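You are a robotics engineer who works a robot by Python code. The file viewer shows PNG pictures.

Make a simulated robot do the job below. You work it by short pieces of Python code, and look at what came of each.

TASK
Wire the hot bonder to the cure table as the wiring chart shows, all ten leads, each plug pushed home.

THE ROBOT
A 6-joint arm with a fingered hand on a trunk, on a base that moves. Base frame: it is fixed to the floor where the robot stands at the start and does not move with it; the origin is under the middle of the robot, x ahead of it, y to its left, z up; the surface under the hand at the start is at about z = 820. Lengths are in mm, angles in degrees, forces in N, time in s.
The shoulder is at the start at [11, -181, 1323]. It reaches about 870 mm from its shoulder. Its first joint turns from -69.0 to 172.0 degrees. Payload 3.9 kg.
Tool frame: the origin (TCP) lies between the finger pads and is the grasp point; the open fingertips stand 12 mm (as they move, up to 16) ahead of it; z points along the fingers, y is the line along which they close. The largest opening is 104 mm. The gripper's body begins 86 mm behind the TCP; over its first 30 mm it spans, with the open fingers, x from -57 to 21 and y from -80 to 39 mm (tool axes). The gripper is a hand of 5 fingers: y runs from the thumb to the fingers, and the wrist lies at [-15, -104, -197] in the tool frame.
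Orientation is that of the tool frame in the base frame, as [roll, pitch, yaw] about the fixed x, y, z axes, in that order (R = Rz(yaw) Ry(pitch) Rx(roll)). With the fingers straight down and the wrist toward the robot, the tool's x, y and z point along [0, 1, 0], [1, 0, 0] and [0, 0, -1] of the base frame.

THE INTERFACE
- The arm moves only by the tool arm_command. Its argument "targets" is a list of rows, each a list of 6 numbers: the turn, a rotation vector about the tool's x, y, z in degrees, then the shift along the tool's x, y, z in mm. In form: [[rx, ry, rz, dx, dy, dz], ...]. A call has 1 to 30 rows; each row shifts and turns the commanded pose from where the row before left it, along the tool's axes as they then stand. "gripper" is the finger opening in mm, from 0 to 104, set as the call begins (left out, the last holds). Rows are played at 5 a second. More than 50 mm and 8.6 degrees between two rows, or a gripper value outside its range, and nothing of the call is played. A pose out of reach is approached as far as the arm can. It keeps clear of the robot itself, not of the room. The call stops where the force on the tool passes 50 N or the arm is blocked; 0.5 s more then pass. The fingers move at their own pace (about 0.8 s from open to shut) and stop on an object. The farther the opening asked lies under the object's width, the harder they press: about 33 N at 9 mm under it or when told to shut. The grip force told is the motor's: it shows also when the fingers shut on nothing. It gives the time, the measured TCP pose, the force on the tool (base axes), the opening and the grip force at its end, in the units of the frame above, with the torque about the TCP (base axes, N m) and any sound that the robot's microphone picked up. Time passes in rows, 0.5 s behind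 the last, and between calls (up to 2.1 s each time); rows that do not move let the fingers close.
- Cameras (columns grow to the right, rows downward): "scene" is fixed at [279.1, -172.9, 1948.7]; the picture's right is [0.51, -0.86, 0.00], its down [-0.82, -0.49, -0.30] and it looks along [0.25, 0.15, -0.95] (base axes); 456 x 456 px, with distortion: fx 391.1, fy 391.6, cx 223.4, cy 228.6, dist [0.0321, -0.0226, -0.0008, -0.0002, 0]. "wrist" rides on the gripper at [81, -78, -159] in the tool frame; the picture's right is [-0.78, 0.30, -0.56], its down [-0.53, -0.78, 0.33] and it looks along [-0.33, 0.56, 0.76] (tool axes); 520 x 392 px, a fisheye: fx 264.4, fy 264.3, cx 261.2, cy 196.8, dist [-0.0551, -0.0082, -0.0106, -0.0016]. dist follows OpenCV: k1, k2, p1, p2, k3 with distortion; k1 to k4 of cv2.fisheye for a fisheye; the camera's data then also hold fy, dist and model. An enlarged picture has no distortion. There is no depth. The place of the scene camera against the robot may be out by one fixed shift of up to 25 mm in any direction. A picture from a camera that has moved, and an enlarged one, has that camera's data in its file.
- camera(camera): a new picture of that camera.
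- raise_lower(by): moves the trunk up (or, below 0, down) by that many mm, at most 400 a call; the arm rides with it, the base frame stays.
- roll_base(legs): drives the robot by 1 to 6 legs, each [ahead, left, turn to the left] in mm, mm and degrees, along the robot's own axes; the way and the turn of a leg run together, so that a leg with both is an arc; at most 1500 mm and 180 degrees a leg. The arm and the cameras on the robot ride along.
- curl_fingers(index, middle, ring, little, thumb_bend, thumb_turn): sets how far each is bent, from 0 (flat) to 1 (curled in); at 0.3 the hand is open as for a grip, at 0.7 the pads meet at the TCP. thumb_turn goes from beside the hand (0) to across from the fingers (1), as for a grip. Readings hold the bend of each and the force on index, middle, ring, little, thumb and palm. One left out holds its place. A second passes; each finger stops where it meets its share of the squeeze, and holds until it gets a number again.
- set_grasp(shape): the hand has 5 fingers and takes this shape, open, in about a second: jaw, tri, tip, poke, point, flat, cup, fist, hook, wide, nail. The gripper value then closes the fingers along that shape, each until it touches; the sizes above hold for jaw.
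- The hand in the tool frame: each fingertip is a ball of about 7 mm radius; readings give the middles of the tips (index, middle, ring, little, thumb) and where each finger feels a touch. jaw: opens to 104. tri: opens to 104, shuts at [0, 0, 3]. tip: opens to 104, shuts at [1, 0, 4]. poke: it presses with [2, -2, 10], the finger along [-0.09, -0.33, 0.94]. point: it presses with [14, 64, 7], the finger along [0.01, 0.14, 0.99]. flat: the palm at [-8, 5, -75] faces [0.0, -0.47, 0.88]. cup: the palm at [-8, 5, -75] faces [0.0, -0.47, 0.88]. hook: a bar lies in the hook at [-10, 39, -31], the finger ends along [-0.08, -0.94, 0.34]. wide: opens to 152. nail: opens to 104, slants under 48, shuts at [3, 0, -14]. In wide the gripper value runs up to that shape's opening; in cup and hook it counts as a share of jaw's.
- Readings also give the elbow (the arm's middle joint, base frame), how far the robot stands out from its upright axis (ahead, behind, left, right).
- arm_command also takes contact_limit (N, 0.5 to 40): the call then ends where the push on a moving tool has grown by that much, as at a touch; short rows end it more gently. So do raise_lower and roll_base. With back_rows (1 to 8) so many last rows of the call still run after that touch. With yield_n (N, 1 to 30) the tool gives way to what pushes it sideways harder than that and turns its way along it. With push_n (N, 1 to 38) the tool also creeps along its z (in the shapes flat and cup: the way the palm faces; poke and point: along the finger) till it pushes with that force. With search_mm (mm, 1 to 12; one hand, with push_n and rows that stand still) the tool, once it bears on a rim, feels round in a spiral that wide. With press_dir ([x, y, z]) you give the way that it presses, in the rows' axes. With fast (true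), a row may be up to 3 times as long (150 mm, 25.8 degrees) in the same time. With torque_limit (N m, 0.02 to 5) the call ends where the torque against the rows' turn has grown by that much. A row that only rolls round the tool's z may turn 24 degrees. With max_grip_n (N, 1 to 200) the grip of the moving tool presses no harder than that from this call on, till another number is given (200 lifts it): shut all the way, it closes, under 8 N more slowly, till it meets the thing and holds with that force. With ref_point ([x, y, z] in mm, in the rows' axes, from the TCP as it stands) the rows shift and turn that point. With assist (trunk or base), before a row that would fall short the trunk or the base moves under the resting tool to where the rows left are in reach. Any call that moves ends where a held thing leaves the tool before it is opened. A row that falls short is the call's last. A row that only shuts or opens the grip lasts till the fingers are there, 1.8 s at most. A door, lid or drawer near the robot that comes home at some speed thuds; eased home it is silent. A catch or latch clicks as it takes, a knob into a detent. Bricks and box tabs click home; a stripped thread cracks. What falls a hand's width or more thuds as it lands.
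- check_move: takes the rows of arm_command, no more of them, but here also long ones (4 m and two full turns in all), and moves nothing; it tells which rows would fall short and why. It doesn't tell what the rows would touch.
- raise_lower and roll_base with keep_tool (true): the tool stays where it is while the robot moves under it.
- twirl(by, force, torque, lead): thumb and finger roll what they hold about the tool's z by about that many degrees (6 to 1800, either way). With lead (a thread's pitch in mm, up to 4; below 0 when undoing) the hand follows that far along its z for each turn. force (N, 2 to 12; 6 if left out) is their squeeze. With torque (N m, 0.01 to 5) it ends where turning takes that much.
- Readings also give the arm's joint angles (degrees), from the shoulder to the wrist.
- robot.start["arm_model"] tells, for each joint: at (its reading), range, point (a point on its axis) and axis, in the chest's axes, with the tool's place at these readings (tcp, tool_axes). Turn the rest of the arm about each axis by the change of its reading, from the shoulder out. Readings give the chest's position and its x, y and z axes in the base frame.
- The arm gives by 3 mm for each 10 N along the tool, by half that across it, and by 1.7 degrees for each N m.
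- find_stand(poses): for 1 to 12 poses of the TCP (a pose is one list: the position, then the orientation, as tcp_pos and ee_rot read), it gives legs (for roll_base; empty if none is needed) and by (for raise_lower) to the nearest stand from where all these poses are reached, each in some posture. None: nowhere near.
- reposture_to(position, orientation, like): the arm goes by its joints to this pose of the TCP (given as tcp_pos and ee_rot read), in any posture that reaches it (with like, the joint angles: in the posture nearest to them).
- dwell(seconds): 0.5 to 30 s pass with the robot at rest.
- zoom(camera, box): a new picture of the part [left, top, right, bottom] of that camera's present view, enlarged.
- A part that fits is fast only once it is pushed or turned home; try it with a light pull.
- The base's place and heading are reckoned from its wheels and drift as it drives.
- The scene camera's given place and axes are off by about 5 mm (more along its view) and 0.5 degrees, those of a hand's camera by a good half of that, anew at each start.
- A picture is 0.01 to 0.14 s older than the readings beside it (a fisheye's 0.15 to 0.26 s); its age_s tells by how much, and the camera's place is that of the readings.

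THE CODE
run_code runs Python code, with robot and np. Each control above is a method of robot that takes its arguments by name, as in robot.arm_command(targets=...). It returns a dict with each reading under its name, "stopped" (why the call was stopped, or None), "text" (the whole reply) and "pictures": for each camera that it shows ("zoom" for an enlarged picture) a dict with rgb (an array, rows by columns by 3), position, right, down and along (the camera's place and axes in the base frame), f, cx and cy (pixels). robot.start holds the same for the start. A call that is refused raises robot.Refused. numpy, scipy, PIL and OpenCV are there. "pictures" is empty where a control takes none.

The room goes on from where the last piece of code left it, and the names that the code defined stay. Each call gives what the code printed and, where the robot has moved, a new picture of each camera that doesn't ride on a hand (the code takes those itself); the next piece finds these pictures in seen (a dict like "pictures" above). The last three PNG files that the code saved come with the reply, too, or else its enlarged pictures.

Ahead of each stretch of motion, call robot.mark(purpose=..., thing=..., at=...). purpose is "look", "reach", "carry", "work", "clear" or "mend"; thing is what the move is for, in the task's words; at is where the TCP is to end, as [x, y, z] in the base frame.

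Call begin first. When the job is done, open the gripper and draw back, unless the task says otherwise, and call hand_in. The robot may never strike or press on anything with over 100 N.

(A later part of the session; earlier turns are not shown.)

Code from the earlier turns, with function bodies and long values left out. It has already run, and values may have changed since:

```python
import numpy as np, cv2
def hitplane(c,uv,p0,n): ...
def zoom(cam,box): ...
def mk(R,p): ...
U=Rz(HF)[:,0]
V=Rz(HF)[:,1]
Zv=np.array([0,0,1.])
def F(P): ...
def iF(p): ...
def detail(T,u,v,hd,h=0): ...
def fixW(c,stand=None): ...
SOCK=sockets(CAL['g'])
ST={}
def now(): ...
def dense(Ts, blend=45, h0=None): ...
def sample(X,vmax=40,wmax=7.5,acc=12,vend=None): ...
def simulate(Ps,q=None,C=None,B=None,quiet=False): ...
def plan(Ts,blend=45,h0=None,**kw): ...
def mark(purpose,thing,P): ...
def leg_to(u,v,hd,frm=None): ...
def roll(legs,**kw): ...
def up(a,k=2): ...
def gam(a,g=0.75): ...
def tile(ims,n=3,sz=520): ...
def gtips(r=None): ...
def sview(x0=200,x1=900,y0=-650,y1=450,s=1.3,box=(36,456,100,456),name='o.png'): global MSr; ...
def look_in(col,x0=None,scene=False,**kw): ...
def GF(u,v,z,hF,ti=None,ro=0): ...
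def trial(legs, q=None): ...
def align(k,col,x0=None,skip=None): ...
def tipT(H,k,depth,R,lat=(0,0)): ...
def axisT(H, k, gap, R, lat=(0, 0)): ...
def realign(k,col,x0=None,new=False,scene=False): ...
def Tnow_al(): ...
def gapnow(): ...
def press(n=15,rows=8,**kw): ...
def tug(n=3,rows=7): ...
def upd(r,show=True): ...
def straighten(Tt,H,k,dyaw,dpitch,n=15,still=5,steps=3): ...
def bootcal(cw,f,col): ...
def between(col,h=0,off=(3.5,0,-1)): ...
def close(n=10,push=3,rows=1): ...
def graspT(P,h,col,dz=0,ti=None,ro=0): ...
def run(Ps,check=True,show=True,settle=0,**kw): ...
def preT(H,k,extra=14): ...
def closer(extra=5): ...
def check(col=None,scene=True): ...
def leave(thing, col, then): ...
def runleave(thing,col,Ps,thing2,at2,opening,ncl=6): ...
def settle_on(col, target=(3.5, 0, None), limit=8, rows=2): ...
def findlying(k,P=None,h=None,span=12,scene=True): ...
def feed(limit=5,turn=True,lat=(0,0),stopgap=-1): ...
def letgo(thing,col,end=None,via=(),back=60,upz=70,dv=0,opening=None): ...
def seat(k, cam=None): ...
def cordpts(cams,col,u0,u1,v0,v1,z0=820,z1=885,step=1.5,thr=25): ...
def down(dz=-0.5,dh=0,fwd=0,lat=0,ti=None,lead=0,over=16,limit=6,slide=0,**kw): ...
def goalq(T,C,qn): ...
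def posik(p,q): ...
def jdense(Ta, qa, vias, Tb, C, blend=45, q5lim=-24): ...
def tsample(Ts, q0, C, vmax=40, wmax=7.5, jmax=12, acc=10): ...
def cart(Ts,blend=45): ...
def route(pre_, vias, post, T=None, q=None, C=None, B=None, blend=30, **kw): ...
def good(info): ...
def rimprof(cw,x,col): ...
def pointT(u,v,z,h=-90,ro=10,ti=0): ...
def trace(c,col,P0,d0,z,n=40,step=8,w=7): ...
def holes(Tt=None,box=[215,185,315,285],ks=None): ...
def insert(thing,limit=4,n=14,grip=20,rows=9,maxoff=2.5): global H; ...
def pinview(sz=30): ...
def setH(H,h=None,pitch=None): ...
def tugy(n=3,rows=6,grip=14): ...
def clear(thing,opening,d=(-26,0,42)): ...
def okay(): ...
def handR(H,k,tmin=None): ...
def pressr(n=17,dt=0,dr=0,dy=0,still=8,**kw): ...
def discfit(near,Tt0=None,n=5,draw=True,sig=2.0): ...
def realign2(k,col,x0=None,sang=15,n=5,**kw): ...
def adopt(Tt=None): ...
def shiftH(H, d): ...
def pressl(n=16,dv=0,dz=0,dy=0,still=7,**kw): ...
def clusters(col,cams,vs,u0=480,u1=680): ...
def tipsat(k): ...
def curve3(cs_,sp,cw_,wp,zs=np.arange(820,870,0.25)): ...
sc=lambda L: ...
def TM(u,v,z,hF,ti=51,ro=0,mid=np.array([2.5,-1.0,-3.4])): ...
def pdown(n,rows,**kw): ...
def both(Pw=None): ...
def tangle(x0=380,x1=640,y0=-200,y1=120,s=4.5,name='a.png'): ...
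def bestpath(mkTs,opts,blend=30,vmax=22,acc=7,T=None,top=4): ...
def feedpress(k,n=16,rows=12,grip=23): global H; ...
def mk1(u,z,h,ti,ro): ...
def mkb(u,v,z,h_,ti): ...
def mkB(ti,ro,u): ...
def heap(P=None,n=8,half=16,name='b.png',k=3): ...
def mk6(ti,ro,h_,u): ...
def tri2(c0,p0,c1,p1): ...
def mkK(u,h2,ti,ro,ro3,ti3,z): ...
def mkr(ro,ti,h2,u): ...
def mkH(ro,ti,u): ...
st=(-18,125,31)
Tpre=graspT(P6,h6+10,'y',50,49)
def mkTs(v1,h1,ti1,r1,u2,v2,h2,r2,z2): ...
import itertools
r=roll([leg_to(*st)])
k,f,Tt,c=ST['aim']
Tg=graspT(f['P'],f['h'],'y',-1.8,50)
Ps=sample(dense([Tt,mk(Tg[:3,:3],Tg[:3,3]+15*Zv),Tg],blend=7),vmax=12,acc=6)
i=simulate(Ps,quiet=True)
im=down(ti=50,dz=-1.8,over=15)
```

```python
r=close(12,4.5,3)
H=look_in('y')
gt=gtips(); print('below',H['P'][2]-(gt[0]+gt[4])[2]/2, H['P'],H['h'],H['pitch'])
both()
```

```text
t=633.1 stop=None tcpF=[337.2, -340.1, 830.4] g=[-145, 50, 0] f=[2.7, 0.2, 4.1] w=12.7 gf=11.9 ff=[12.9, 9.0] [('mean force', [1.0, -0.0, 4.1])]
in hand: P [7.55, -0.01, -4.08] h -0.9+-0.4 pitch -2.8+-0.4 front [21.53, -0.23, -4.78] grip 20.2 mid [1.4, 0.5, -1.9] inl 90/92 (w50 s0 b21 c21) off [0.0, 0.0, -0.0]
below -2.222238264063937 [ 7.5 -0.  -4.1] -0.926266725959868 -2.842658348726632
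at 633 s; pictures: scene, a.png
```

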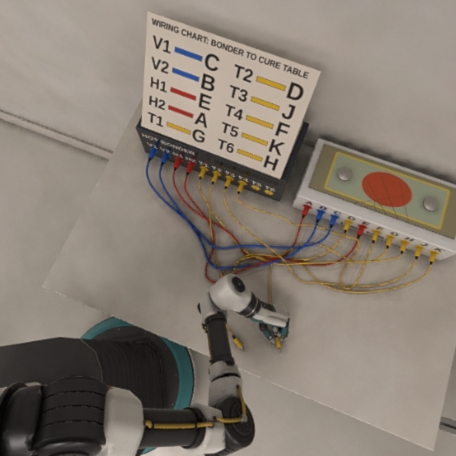

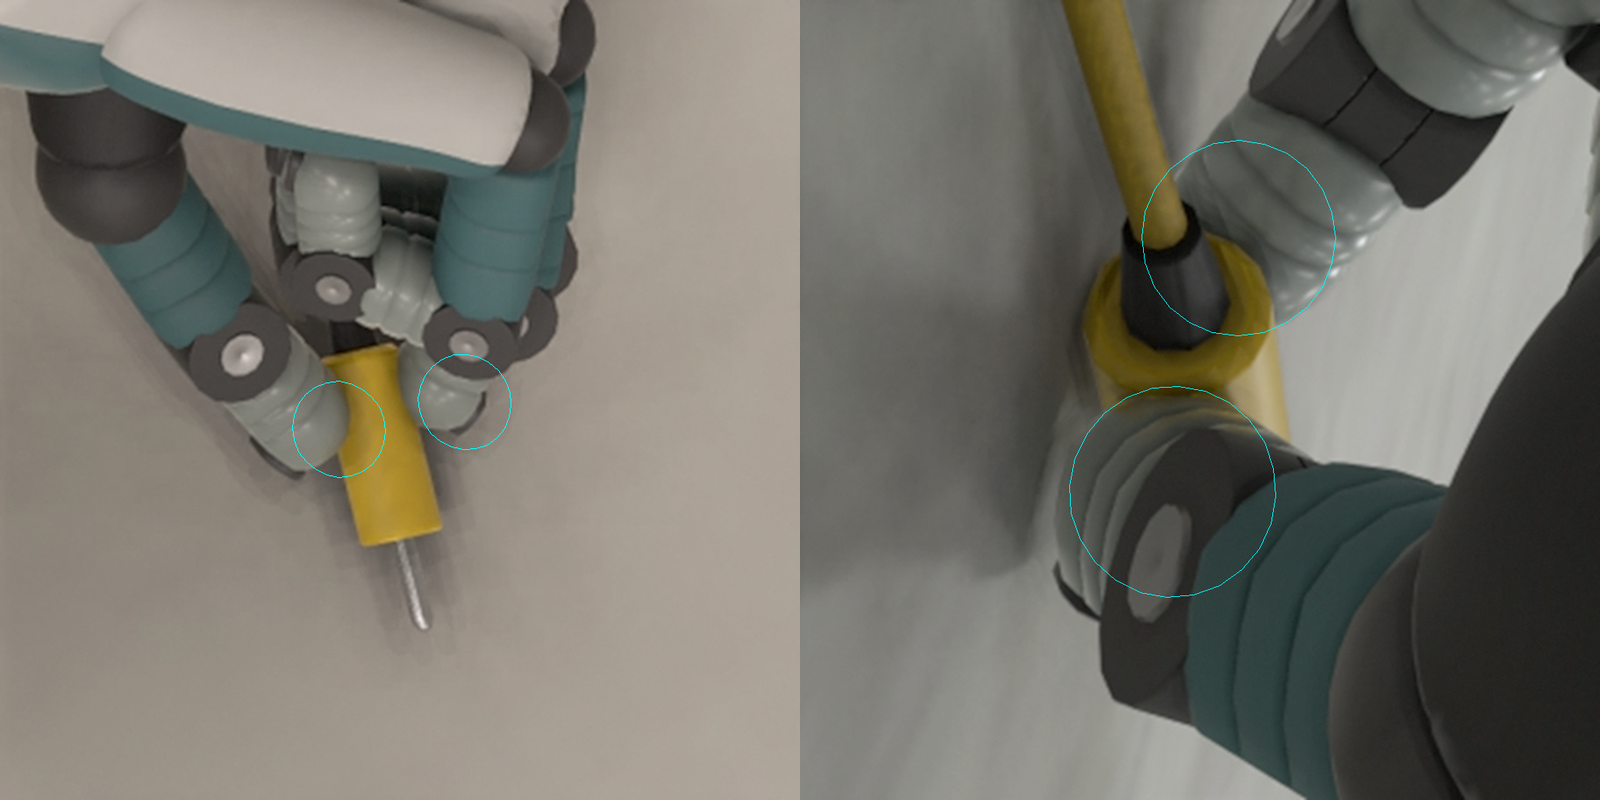

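```python
ST['roll']=0
T=now()
Tp=preT(H,'T5',12); print(F(Tp[:3,3]))
Te=mk(Tp[:3,:3],Tp[:3,3]-30*U-12*V+32*Zv); print(F(Te[:3,3]))
def mkTs(h1,h2,r1,r2,ti):
    return [mk(T[:3,:3],T[:3,3]+22*Zv+3*U),GF(410,-305,915,h1,48,r1),GF(530,-235,945,h2,ti,r2),Te]
opts=list(itertools.product([-115,-105],[-55,-45],[0,-10],[0,-12,-20],[44,48]))
out=bestpath(mkTs,opts,blend=40,vmax=24,acc=6)
print(out[0][3]['Q'].round())
```

```text
[ 679.9 -123.8  869. ]
[ 649.9 -135.8  901. ]
(-105, -45, 0, -20, 44) n 26 dq 20 q5 5 tb 38 bx 103 col 148 [  7.  54.  26. 116.   6.  96.]
(-115, -45, 0, -20, 44) n 26 dq 22 q5 6 tb 38 bx 103 col 148 [  4.  53.  26. 116.   6.  98.]
(-115, -45, -10, -12, 44) n 25 dq 22 q5 0 tb 38 bx 103 col 148 [  1.  52.  25. 116.   6.  97.]
(-105, -55, 0, 0, 44) n 25 dq 24 q5 27 tb 38 bx 104 col 148 [ 0. 29. 26. 60.  6. 15.]
[[ -27.   40.   92.   -2. -108.   72.]
 [ -27.   41.   92.   -1. -108.   73.]
 [ -28.   43.   95.    1. -109.   74.]
 [ -30.   45.   98.    0. -109.   72.]
 [ -32.   46.  102.   -3. -106.   69.]
 [ -35.   48.  106.   -5. -103.   67.]
 [ -39.   51.  110.   -5. -100.   66.]
 [ -44.   57.  113.   -5.  -96.   68.]
 [ -53.   68.  117.   -1.  -91.   76.]
 [ -53.   68.  117.   -3.  -87.   70.]
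 [ -53.   69.  118.   -4.  -83.   67.]
 [ -54.   71.  118.   -5.  -77.   63.]
 [ -45.   62.  118.   -5.  -74.   45.]
 [ -46.   66.  117.   -3.  -68.   42.]
 [ -48.   71.  117.   -3.  -62.   42.]
 [ -58.   88.  116.    1.  -54.   53.]
 [ -59.   93.  113.   -1.  -52.   53.]
 [ -54.   88.  112.    2.  -42.   38.]
 [ -53.   86.  108.   -6.  -33.   38.]
 [ -51.   83.  102.  -13.  -24.   38.]
 [ -45.   76.   94.  -23.  -14.   38.]
 [ -40.   72.   91.  -17.   -5.   24.]
 [ -30.   65.   81.  -37.   10.   34.]
 [ -21.   60.   73.  -43.   21.   32.]
 [ -15.   57.   68.  -46.   29.   29.]
 [ -11.   55.   63.  -47.   34.   27.]
 [  -9.   54.   61.  -48.   37.   26.]]
at 633 s; pictures: none, as the robot has not moved
```

```python
def mkTs(v1,h1,u2,v2,z2,h2,r2,ti,h3,r3):
    return [mk(T[:3,:3],T[:3,3]+22*Zv+3*U),GF(420,v1,905,h1,50,0),GF(u2,v2,z2,h2,ti,r2),GF(620,-175,915,h3,ti,r3),Te]
opts=list(itertools.product([-320],[-112],[540],[-260,-230],[925],[-70,-55],[0,-15,15],[38,50,62],[-25],[0,-15]))
out=bestpath(mkTs,opts,blend=40,vmax=24,acc=6,top=0)
for s,o,Ps,i in out[:20]: print(o,len(Ps),'dq %.0f q5 %.0f col %.0f'%(i['dq'],i['q5'],i['col']),i['jm'].round(),i['q'].round())
```

```text
(-320, -112, 540, -230, 925, -70, 15, 50, -25, -15) 27 dq 31 q5 14 col 148 [27. 63. 36. 47.  6. 49.] [ -13.   65.   83.  117.  -26. -123.]
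(-320, -112, 540, -230, 925, -70, -15, 50, -25, -15) 26 dq 31 q5 14 col 148 [29. 63. 35. 47.  6. 49.] [ -13.   65.   83.  117.  -26. -123.]
(-320, -112, 540, -230, 925, -70, 0, 50, -25, -15) 26 dq 31 q5 14 col 148 [29. 63. 36. 47.  6. 49.] [ -13.   65.   83.  117.  -26. -123.]
(-320, -112, 540, -260, 925, -70, 15, 50, -25, -15) 26 dq 31 q5 14 col 148 [19. 63. 36. 47.  6. 49.] [ -13.   65.   83.  117.  -26. -123.]
(-320, -112, 540, -260, 925, -70, 0, 50, -25, -15) 25 dq 31 q5 14 col 148 [22. 63. 36. 47.  6. 49.] [ -13.   65.   83.  117.  -26. -123.]
(-320, -112, 540, -260, 925, -70, -15, 50, -25, -15) 25 dq 31 q5 14 col 148 [28. 63. 35. 47.  6. 49.] [ -13.   65.   83.  117.  -26. -123.]
(-320, -112, 540, -230, 925, -55, -15, 62, -25, -15) 26 dq 40 q5 9 col 148 [29. 63. 36. 47.  6. 49.] [ -13.   65.   83.  117.  -26. -123.]
(-320, -112, 540, -260, 925, -70, 0, 62, -25, -15) 26 dq 40 q5 9 col 148 [29. 63. 37. 47.  6. 49.] [ -13.   65.   83.  117.  -26. -123.]
(-320, -112, 540, -260, 925, -70, 15, 62, -25, -15) 27 dq 40 q5 9 col 148 [29. 63. 37. 47.  6. 49.] [ -13.   65.   83.  117.  -26. -123.]
(-320, -112, 540, -230, 925, -55, 0, 62, -25, -15) 26 dq 40 q5 9 col 148 [26. 63. 36. 47.  6. 49.] [ -13.   65.   83.  117.  -26. -123.]
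(-320, -112, 540, -260, 925, -70, -15, 62, -25, -15) 26 dq 40 q5 9 col 148 [29. 63. 37. 47.  6. 49.] [ -13.   65.   83.  117.  -26. -123.]
(-320, -112, 540, -230, 925, -70, 15, 62, -25, -15) 27 dq 40 q5 9 col 148 [30. 63. 37. 47.  6. 49.] [ -13.   65.   83.  117.  -26. -123.]
(-320, -112, 540, -230, 925, -70, -15, 62, -25, -15) 26 dq 40 q5 9 col 148 [30. 63. 37. 47.  6. 49.] [ -13.   65.   83.  117.  -26. -123.]
(-320, -112, 540, -230, 925, -55, 15, 62, -25, -15) 27 dq 40 q5 9 col 148 [24. 63. 36. 47.  6. 49.] [ -13.   65.   83.  117.  -26. -123.]
(-320, -112, 540, -260, 925, -55, 15, 62, -25, -15) 27 dq 40 q5 9 col 148 [19. 63. 36. 47.  6. 49.] [ -13.   65.   83.  117.  -26. -123.]
(-320, -112, 540, -260, 925, -55, 0, 62, -25, -15) 26 dq 40 q5 9 col 148 [18. 63. 36. 47.  6. 49.] [ -13.   65.   83.  117.  -26. -123.]
(-320, -112, 540, -230, 925, -70, 0, 62, -25, -15) 26 dq 40 q5 9 col 148 [30. 63. 37. 47.  6. 49.] [ -13.   65.   83.  117.  -26. -123.]
(-320, -112, 540, -260, 925, -55, -15, 62, -25, -15) 26 dq 40 q5 9 col 148 [23. 63. 36. 47.  6. 49.] [ -13.   65.   83.  117.  -26. -123.]
(-320, -112, 540, -230, 925, -55, 15, 50, -25, 0) 25 dq 12 q5 35 col 148 [ 0. 29. 35. 60.  6. 15.] [ -66.  118.   63. -104.  -50.  157.]
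(-320, -112, 540, -230, 925, -70, 0, 38, -25, 0) 26 dq 20 q5 0 col 148 [ 11.  63.  32. 103.   6.  81.] [ -9.  54.  61. -48.  37.  26.]
at 633 s; pictures: none, as the robot has not moved
```

```python
for ro in (0,-6,-10,-15):
    ST['roll']=ro; Tq=tipT(H,'T5',0,handR(H,'T5')); Tq2=axisT(H,'T5',0,handR(H,'T5'),(0,0))
    print(ro,F(Tq2[:3,3]),detail(Tq2,-16.2,117.9,30.5), detail(preT(H,'T5',12),-16.2,117.9,30.5))
def mkTs(z2,h2,r2,ti,u3,h3,r3,ro):
    ST['roll']=ro; Tp=preT(H,'T5',12); Te=mk(Tp[:3,:3],Tp[:3,3]-8*U-6*V+24*Zv)
    return [mk(T[:3,:3],T[:3,3]+22*Zv+3*U),GF(430,-310,905,-108,48,-6),GF(565,-235,z2,h2,44,r2),GF(u3,-165,912,h3,ti,r3),Te]
opts=list(itertools.product([925],[-60],[-20,-28],[40,45],[645],[-8,-15],[-28,-22],[-6,-10]))
out=bestpath(mkTs,opts,blend=35,vmax=24,acc=6,top=0)
for s,o,Ps,i in out[:12]: print(o,len(Ps),'dq %.0f q5 %.0f col %.0f bx %.0f'%(i['dq'],i['q5'],i['col'],i['bx']),i['jm'].round(),i['q'].round())
```

```text
0 [ 703.9 -123.2  869. ] m 22 q [10, 50, 62, 102, -42, -129] col 173 tb 113 bx 48 m 24 q [1, 53, 70, 106, -36, -126] col 178 tb 113 bx 72
-6 [ 703.9 -122.8  869. ] m 22 q [8, 49, 67, 90, -40, -120] col 171 tb 123 bx 49 m 23 q [0, 52, 75, 91, -35, -116] col 175 tb 123 bx 73
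-10 [ 703.9 -122.5  868.9] m 22 q [7, 48, 70, 81, -40, -115] col 168 tb 129 bx 49 m 23 q [-1, 51, 78, 81, -35, -110] col 172 tb 129 bx 73
-15 [ 703.8 -122.2  868.9] m 22 q [7, 46, 72, 71, -40, -110] col 164 tb 135 bx 49 m 25 q [0, 49, 80, 70, -37, -104] col 168 tb 135 bx 73
(925, -60, -20, 45, 645, -15, -28, -10) 26 dq 12 q5 32 col 148 bx 81 [26. 63. 33. 83.  6. 69.] [  -5.   56.   84.   81.  -33. -103.]
(925, -60, -20, 40, 645, -15, -28, -10) 26 dq 12 q5 33 col 148 bx 81 [26. 63. 33. 83.  6. 69.] [  -5.   56.   84.   81.  -33. -103.]
(925, -60, -20, 40, 645, -8, -28, -10) 27 dq 12 q5 33 col 148 bx 81 [26. 63. 33. 83.  6. 69.] [  -5.   56.   84.   81.  -33. -103.]
(925, -60, -20, 40, 645, -15, -28, -6) 27 dq 12 q5 31 col 148 bx 81 [26. 63. 33. 72.  6. 62.] [  -5.   57.   82.   92.  -32. -110.]
(925, -60, -20, 40, 645, -8, -28, -6) 27 dq 12 q5 31 col 148 bx 81 [26. 63. 33. 72.  6. 62.] [  -5.   57.   82.   92.  -32. -110.]
(925, -60, -28, 40, 645, -15, -28, -10) 27 dq 12 q5 33 col 148 bx 81 [26. 63. 33. 83.  6. 69.] [  -5.   56.   84.   81.  -33. -103.]
(925, -60, -28, 45, 645, -8, -28, -10) 27 dq 12 q5 32 col 148 bx 81 [26. 63. 33. 83.  6. 69.] [  -5.   56.   84.   81.  -33. -103.]
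(925, -60, -28, 40, 645, -8, -28, -10) 27 dq 12 q5 33 col 148 bx 81 [26. 63. 33. 83.  6. 69.] [  -5.   56.   84.   81.  -33. -103.]
(925, -60, -28, 40, 645, -15, -28, -6) 27 dq 12 q5 31 col 148 bx 81 [26. 63. 33. 72.  6. 62.] [  -5.   57.   82.   92.  -32. -110.]
(925, -60, -28, 40, 645, -15, -22, -10) 26 dq 12 q5 32 col 148 bx 81 [26. 63. 33. 83.  6. 69.] [  -5.   56.   84.   81.  -33. -103.]
(925, -60, -20, 45, 645, -15, -22, -10) 26 dq 12 q5 32 col 148 bx 81 [26. 63. 33. 83.  6. 69.] [  -5.   56.   84.   81.  -33. -103.]
(925, -60, -20, 45, 645, -8, -28, -6) 27 dq 12 q5 31 col 148 bx 81 [26. 63. 33. 72.  6. 62.] [  -5.   57.   82.   92.  -32. -110.]
at 633 s; pictures: none, as the robot has not moved
```

```python
Ts=mkTs(930,-60,-20,42,640,-15,-24,-6)
Ps,info=plan(Ts,blend=35,vmax=22,acc=5); assert good(info), info
print(len(Ps),info['dq'],info['q5'])
mark('carry','yellow lead from K, to T5',Ts[-1][:3,3])
r=run(Ps,settle=2,max_grip_n=14)
sview()
```

```text
sim n=27 err 0.0 dq 12 col 148 tb 38 bx 81 |q5| 30 jm [25, 63, 33, 72, 6, 62] end [-5, 57, 82, 92, -32, -110]
27 12.47133212305711 30.183506129661197
t=639.8 stop=None tcpF=[670.9, -130.4, 890.4] g=[2, 49, -6] f=[-0.4, 0.1, -0.5] w=11.9 gf=6.4 ff=[4.2, 4.4] [('mean force', [-0.4, -0.2, -0.3])]
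at 640 s; pictures: scene, o.png
```

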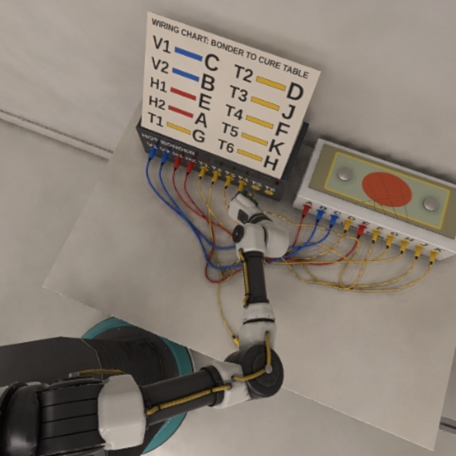

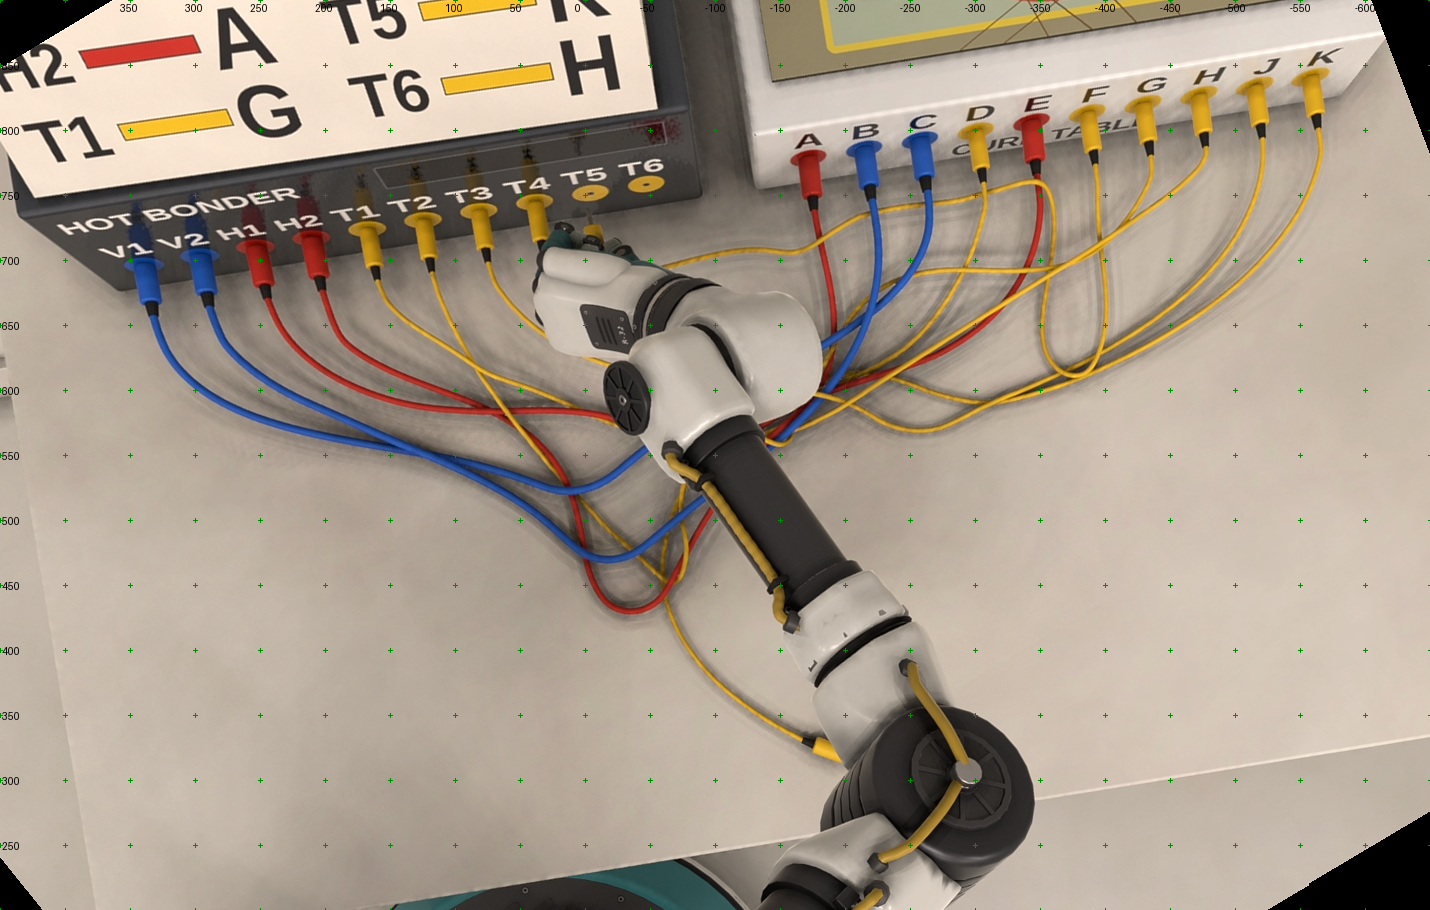

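```python
Tt=discfit(SOCK['T5'],n=7,sig=8); adopt(Tt)
H=realign2('T5','y',x0=H['x'][:5])
gt=gtips(); print('below',H['P'][2]-(gt[0]+gt[4])[2]/2)
c=robot.camera(camera='wrist')['pictures']['wrist']
tile([H['im'][0],pinview(),up(gam(c['rgb']))],3,620).save('b.png')
both()
print(ST['r']['text'])
```

```text
discfit [('T5', 5), ('T6', 9), ('T4', 9), ('T3', 9), ('T2', 11), ('T1', 11), ('H2', 18)] inl 15 72 x [-0.76, -1.13, 0.83, 0.07, -0.07, -0.11] tcp shift [-0.25, 1.12, -1.47]
discfit [('T5', 48), ('T6', 72), ('T4', 11), ('T3', 24), ('T2', 55)] inl 196 210 x [1.97, -4.15, 4.56, 0.37, 0.11, -0.2] tcp shift [0.49, 7.58, -0.59]
in hand: P [7.66, -0.84, -4.94] h 1.7+-0.4 pitch 1.2+-0.3 front [21.65, -0.43, -4.65] grip 19.9 mid [1.7, -0.6, -2.1] inl 96/102 (w60 s0 b21 c21) off [0.0, -0.0, -0.0]
T5 shoulder [-34.68, 1.39, 22.33] tip [-22.74, 2.3, 23.05] yaw 4.4 pitch 3.4
below -2.838838748896544
t: 639.8
tcp_pos: [689.6, -42.9, 890.4]
ee_rot: [-171.3, 49.0, -163.6]
wrist_force: [-0.4, 0.0, -0.5]
mean force: [-0.35, -0.22, -0.29]
moment: [-0.01, 0.03, 0.0]
width: 11.9
gripper_force: 6.4
shape: tip
bend: [0.67, 1.0, 1.0, 1.0, 0.66, 1.0]
finger forces: [4.2, 0.0, 0.1, 0.0, 4.4, 0.0]
fingertips: [[1.0, 10.5, 3.1], [-7.9, -2.5, -59.1], [-24.7, -3.4, -64.9], [-37.7, -5.2, -71.6], [-0.3, -11.7, 2.3]]
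touch: [[2.3, 5.8, 4.5], -, -, -, [0.9, -6.5, 3.4]]
joint angles: [-6.9, 58.2, 0.0, 83.5, 91.1, -30.3, -107.8]
elbow: [278.0, -240.8, 1145.8]
joints allow a turn about the tool's z of: [30.0, -100.0]
trunk travel left (down, up): [-425.0, 32.0]
robot x, y, heading: [-24.3, 112.2, 38.1]
stands out: [483.0, 311.0, 294.0, 625.0]
chest position: [-42.0, 89.3, 1322.4]
chest axes: [[0.7874, 0.6164, -0.0034], [-0.6164, 0.7874, 0.0042], [0.0053, -0.0012, 1.0]]
stops so far: 1
at 640 s; pictures: b.png, a.png
```

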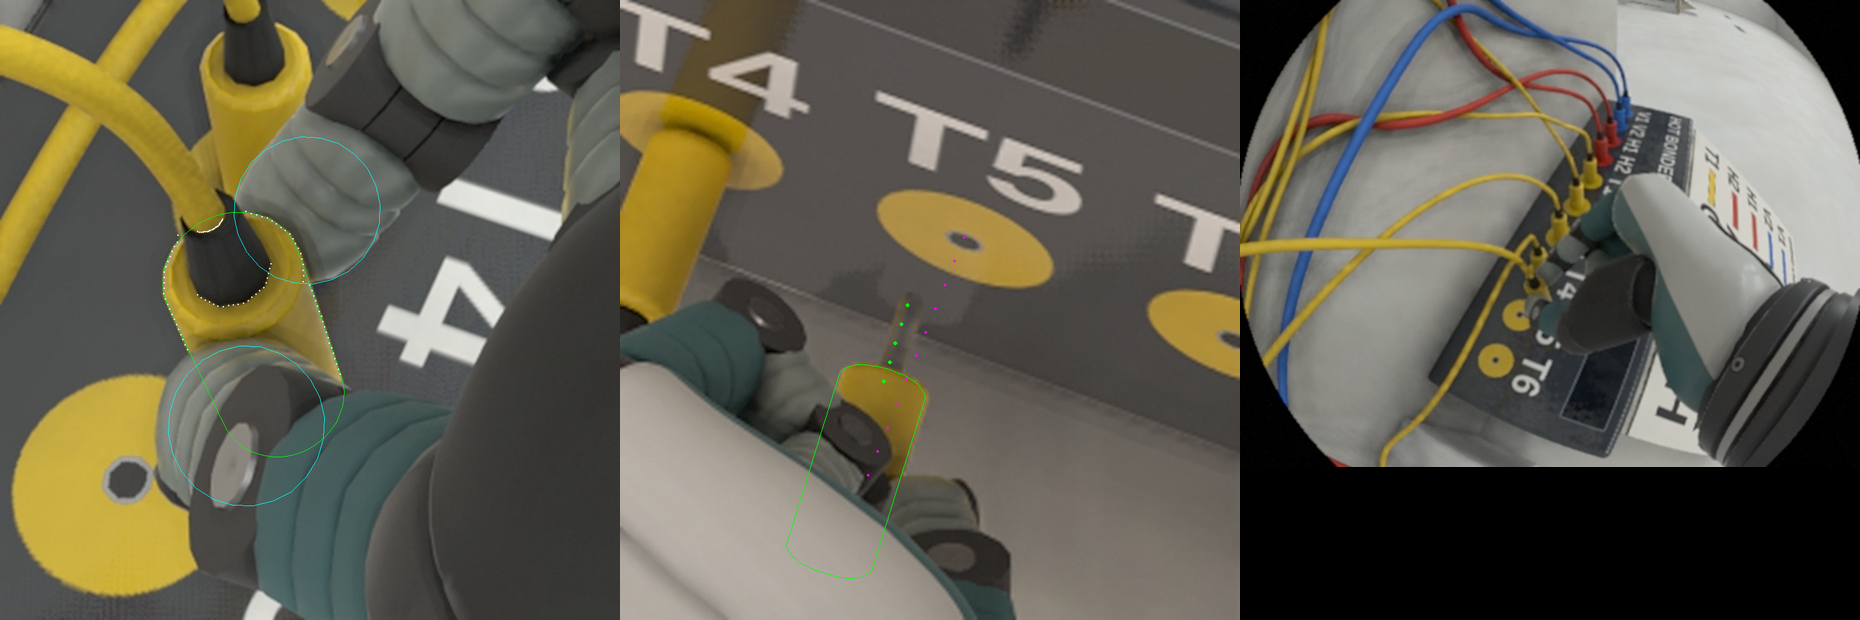

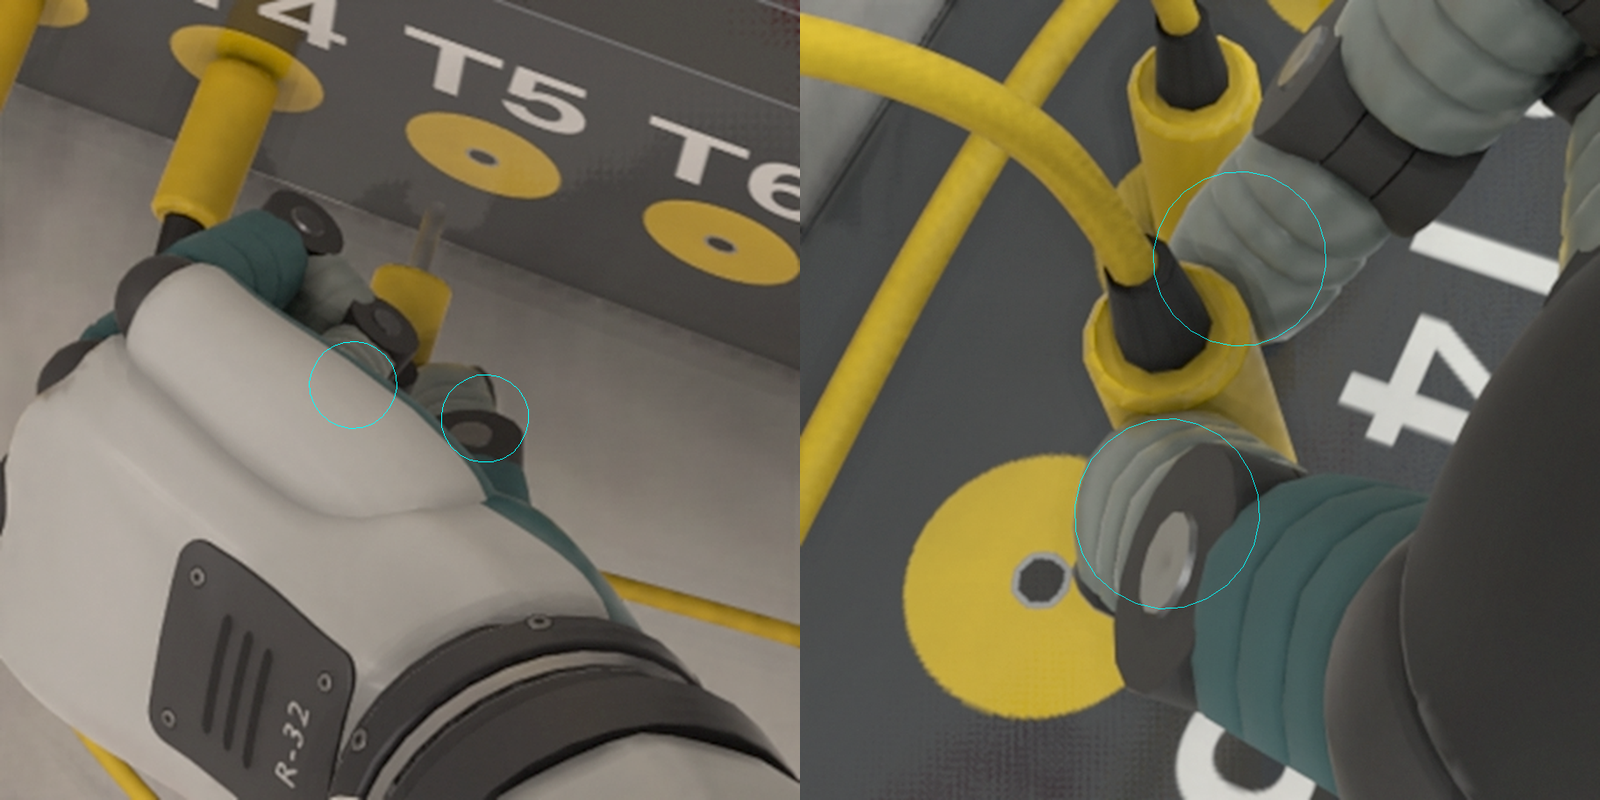

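```python
adopt(ST['al'][2])
mark('work','yellow plug into T5',axisT(H,'T5',0,handR(H,'T5'),(0,0))[:3,3])
r=closer(5)
H=realign2('T5','y',x0=H['x'][:5])
gt=gtips(); print('below',H['P'][2]-(gt[0]+gt[4])[2]/2)
tile([H['im'][0],pinview(),holes()],3,620).save('a.png')
```

```text
t=641.5 stop=stopped in row 5: the held thing left the tool; the commanded pose is now t tcpF=[684.6, -121.9, 871.4] g=[0, 46, -6] f=[0.5, -0.8, -0.3] w=0.0 gf=1.9 ff=[0.1, 0.0] 
discfit [('T5', 24), ('T6', 72), ('T4', 28), ('T3', 14), ('T2', 34)] inl 156 172 x [0.26, 1.14, 2.18, 0.31, 0.0, -0.25] tcp shift [1.98, 1.32, -0.4]
in hand: P [5.52, -0.09, -4.58] h 5.5+-5.9 pitch -15.0+-9.3 front [18.98, 1.2, -8.21] grip 17.7 mid [2.1, -0.4, -3.4] inl 3/9 (w6 s0 b3 c0) off [0.0, 0.0, 0.0]
T5 shoulder [-21.14, 1.23, -1.29] tip [-9.62, 1.97, -4.6] yaw 3.6 pitch -16.0
below -1.2169359890269131
at 641 s; pictures: scene, a.png
```

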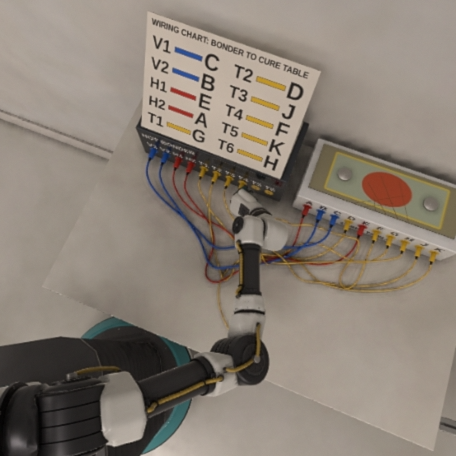

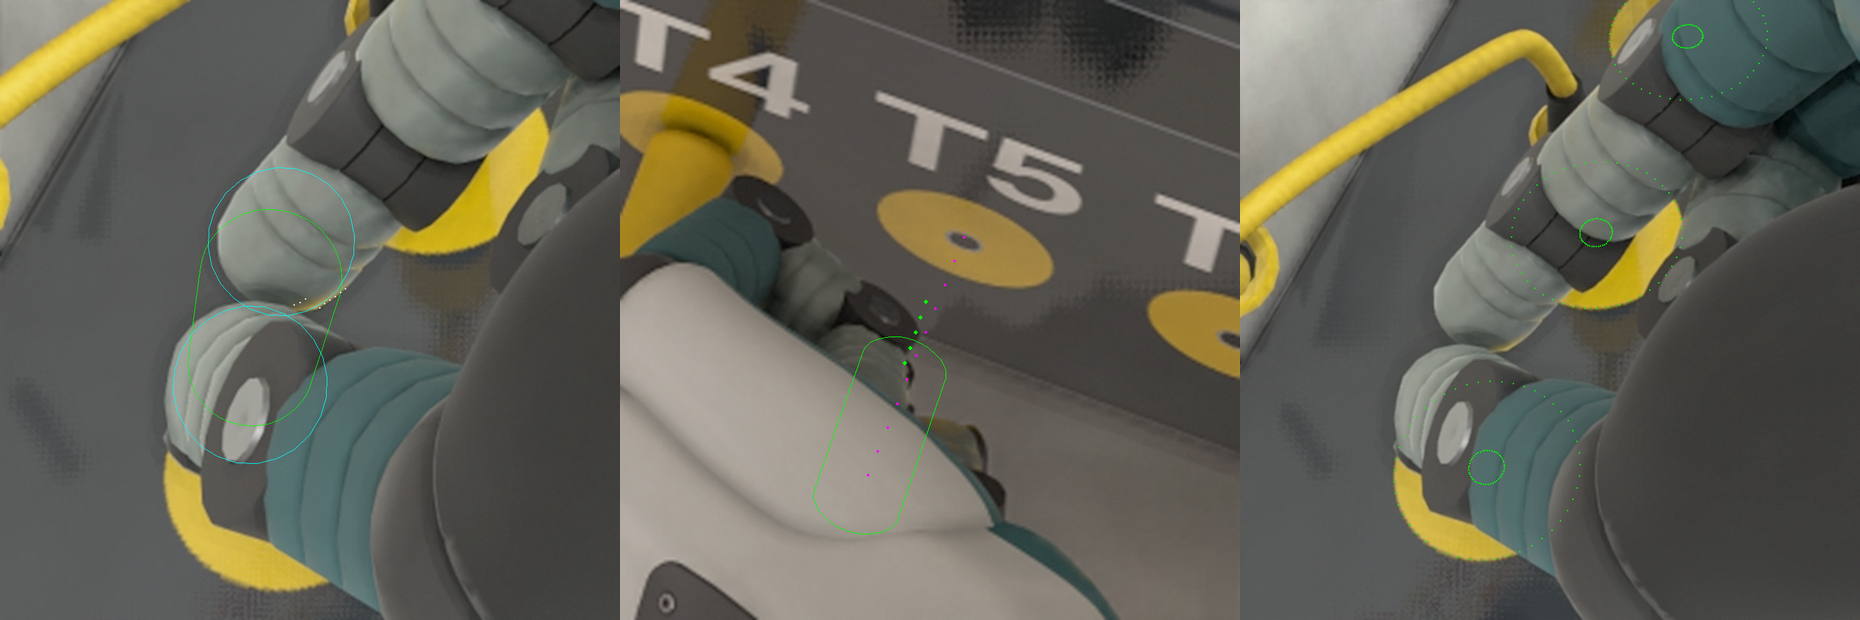

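```python
c=robot.camera(camera='wrist')['pictures']['wrist']
up(gam(c['rgb']),3).save('b.png')
sview()
print(ST['r']['text'])
```

```text
t: 641.5
tcp_pos: [705.0, -40.9, 871.4]
ee_rot: [-171.1, 46.1, -166.3]
wrist_force: [0.6, -0.7, -0.3]
moment: [-0.03, -0.01, -0.03]
width: 0.0
gripper_force: 1.9
shape: tip
bend: [0.67, 0.93, 0.95, 0.96, 0.7, 1.0]
finger forces: [0.1, 0.0, 0.2, 0.0, 0.0, 0.1]
fingertips: [[1.6, 7.1, 4.8], [-7.9, -4.5, -47.7], [-24.6, -7.1, -55.9], [-36.5, -8.2, -62.0], [0.5, -7.9, 2.8]]
joint angles: [1.2, 52.0, 0.0, 76.6, 83.2, -36.7, -105.6]
elbow: [285.6, -209.3, 1120.8]
joints allow a turn about the tool's z of: [40.0, -100.0]
trunk travel left (down, up): [-425.0, 32.0]
robot x, y, heading: [-24.3, 112.2, 38.1]
stands out: [504.0, 311.0, 294.0, 628.0]
chest position: [-42.1, 89.4, 1322.4]
chest axes: [[0.7874, 0.6164, -0.0034], [-0.6164, 0.7874, 0.0042], [0.0052, -0.0012, 1.0]]
stops so far: 1
stopped in row 5: the held thing left the tool; the commanded pose is now the measured one
at 641 s; pictures: b.png, o.png
```

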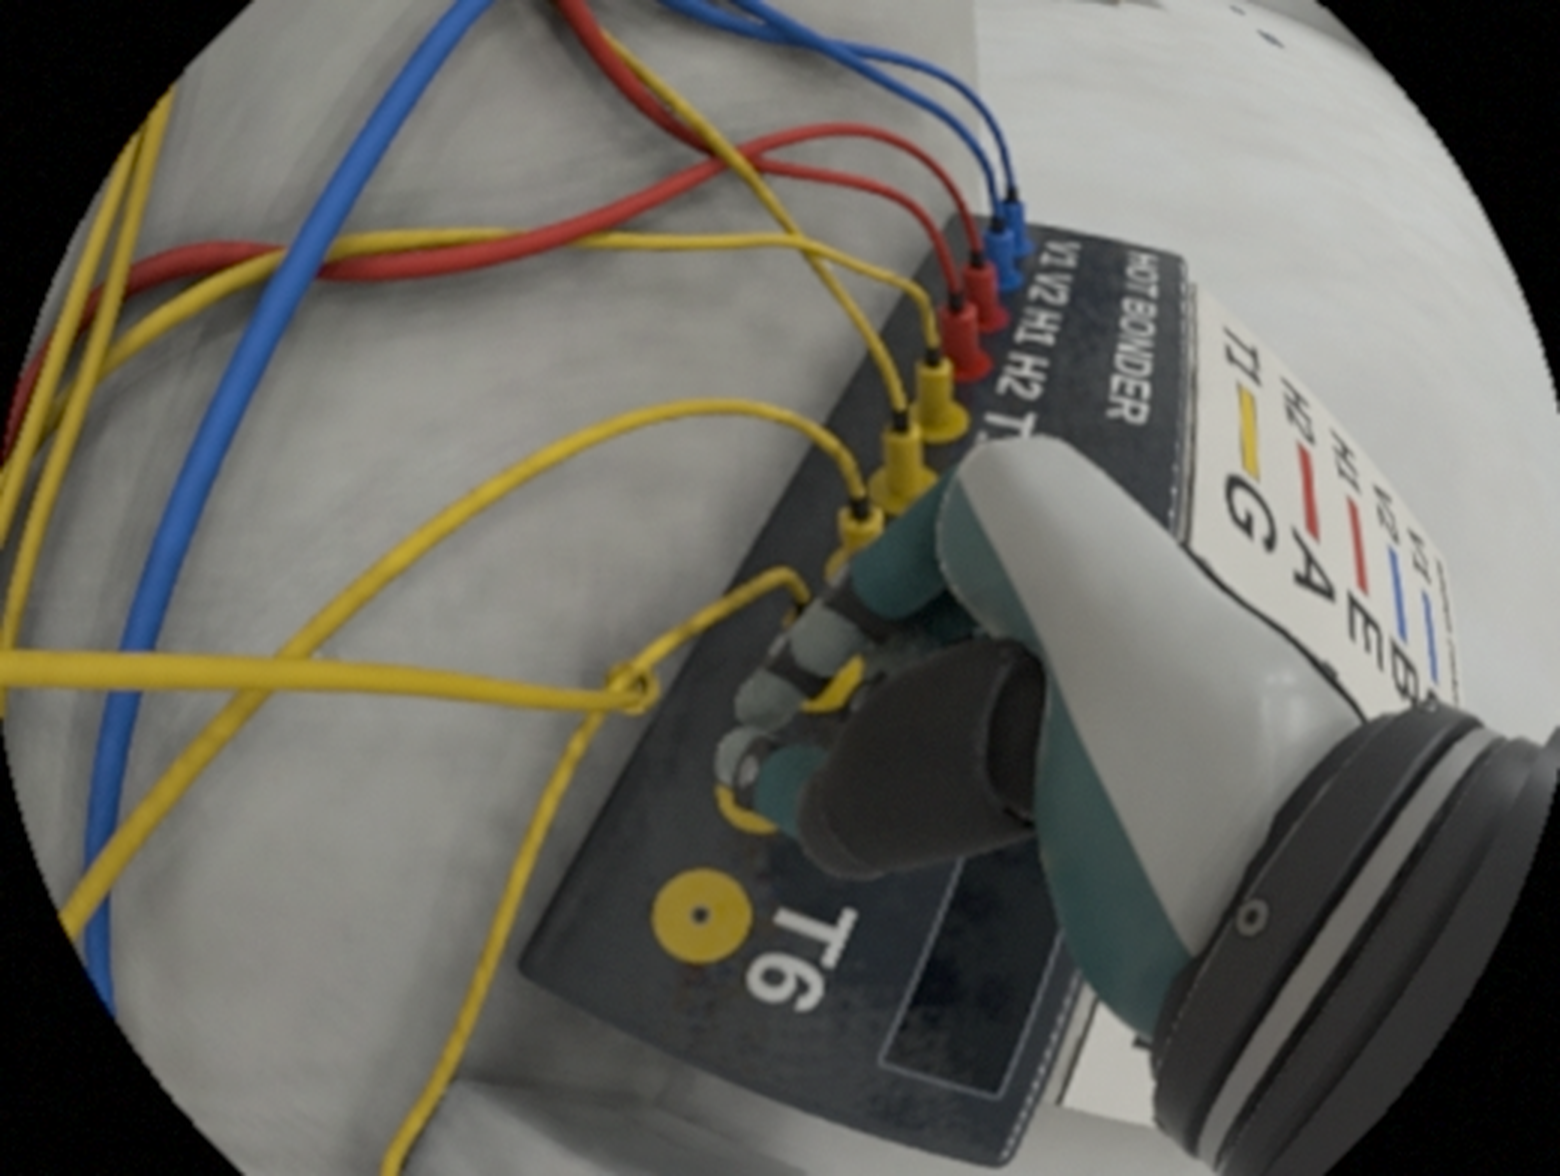

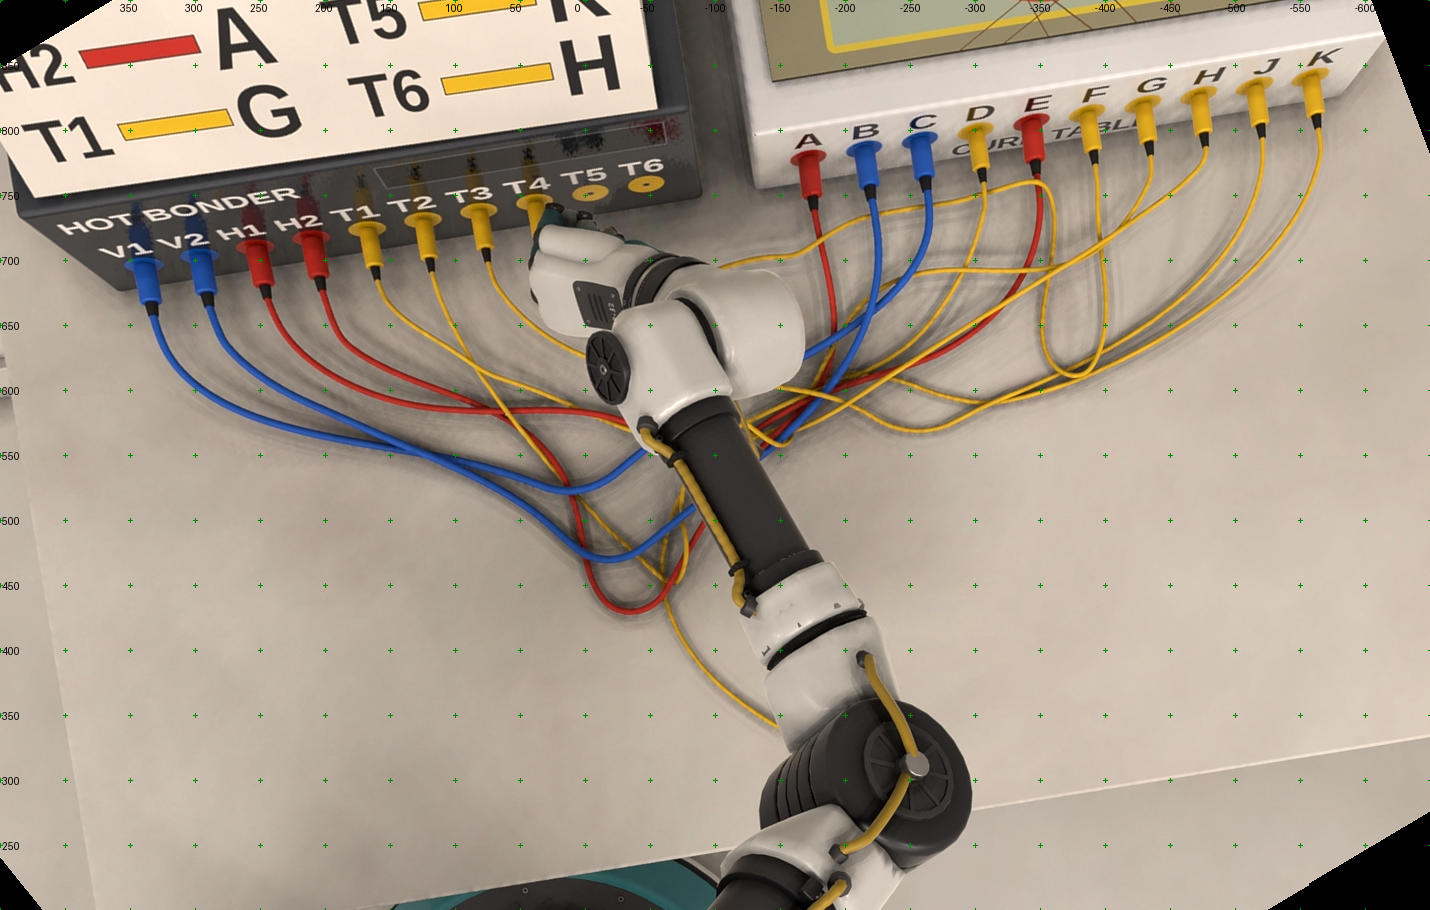

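```python
c=zoom('wrist',[175,195,245,265]); cw=fixW(c)
up(gam(c['rgb']),2).save('a.png')
print('cam F',F(cw['position']))
print(c['rgb'].shape)
for z in (865,855,845,835,826):
    p=hitplane(cw,np.array([[260.,250.]]),iF([0,0,z]),Zv); print(z,F(p[0]))
```

```text
cam F [ 514.7 -195.4  932.3]
(520, 520, 3)
865 [ 628.7 -148.8  865. ]
855 [ 645.6 -141.9  855. ]
845 [ 662.5 -134.9  845. ]
835 [ 679.5 -128.   835. ]
826 [ 694.7 -121.8  826. ]
at 641 s; pictures: a.png
```

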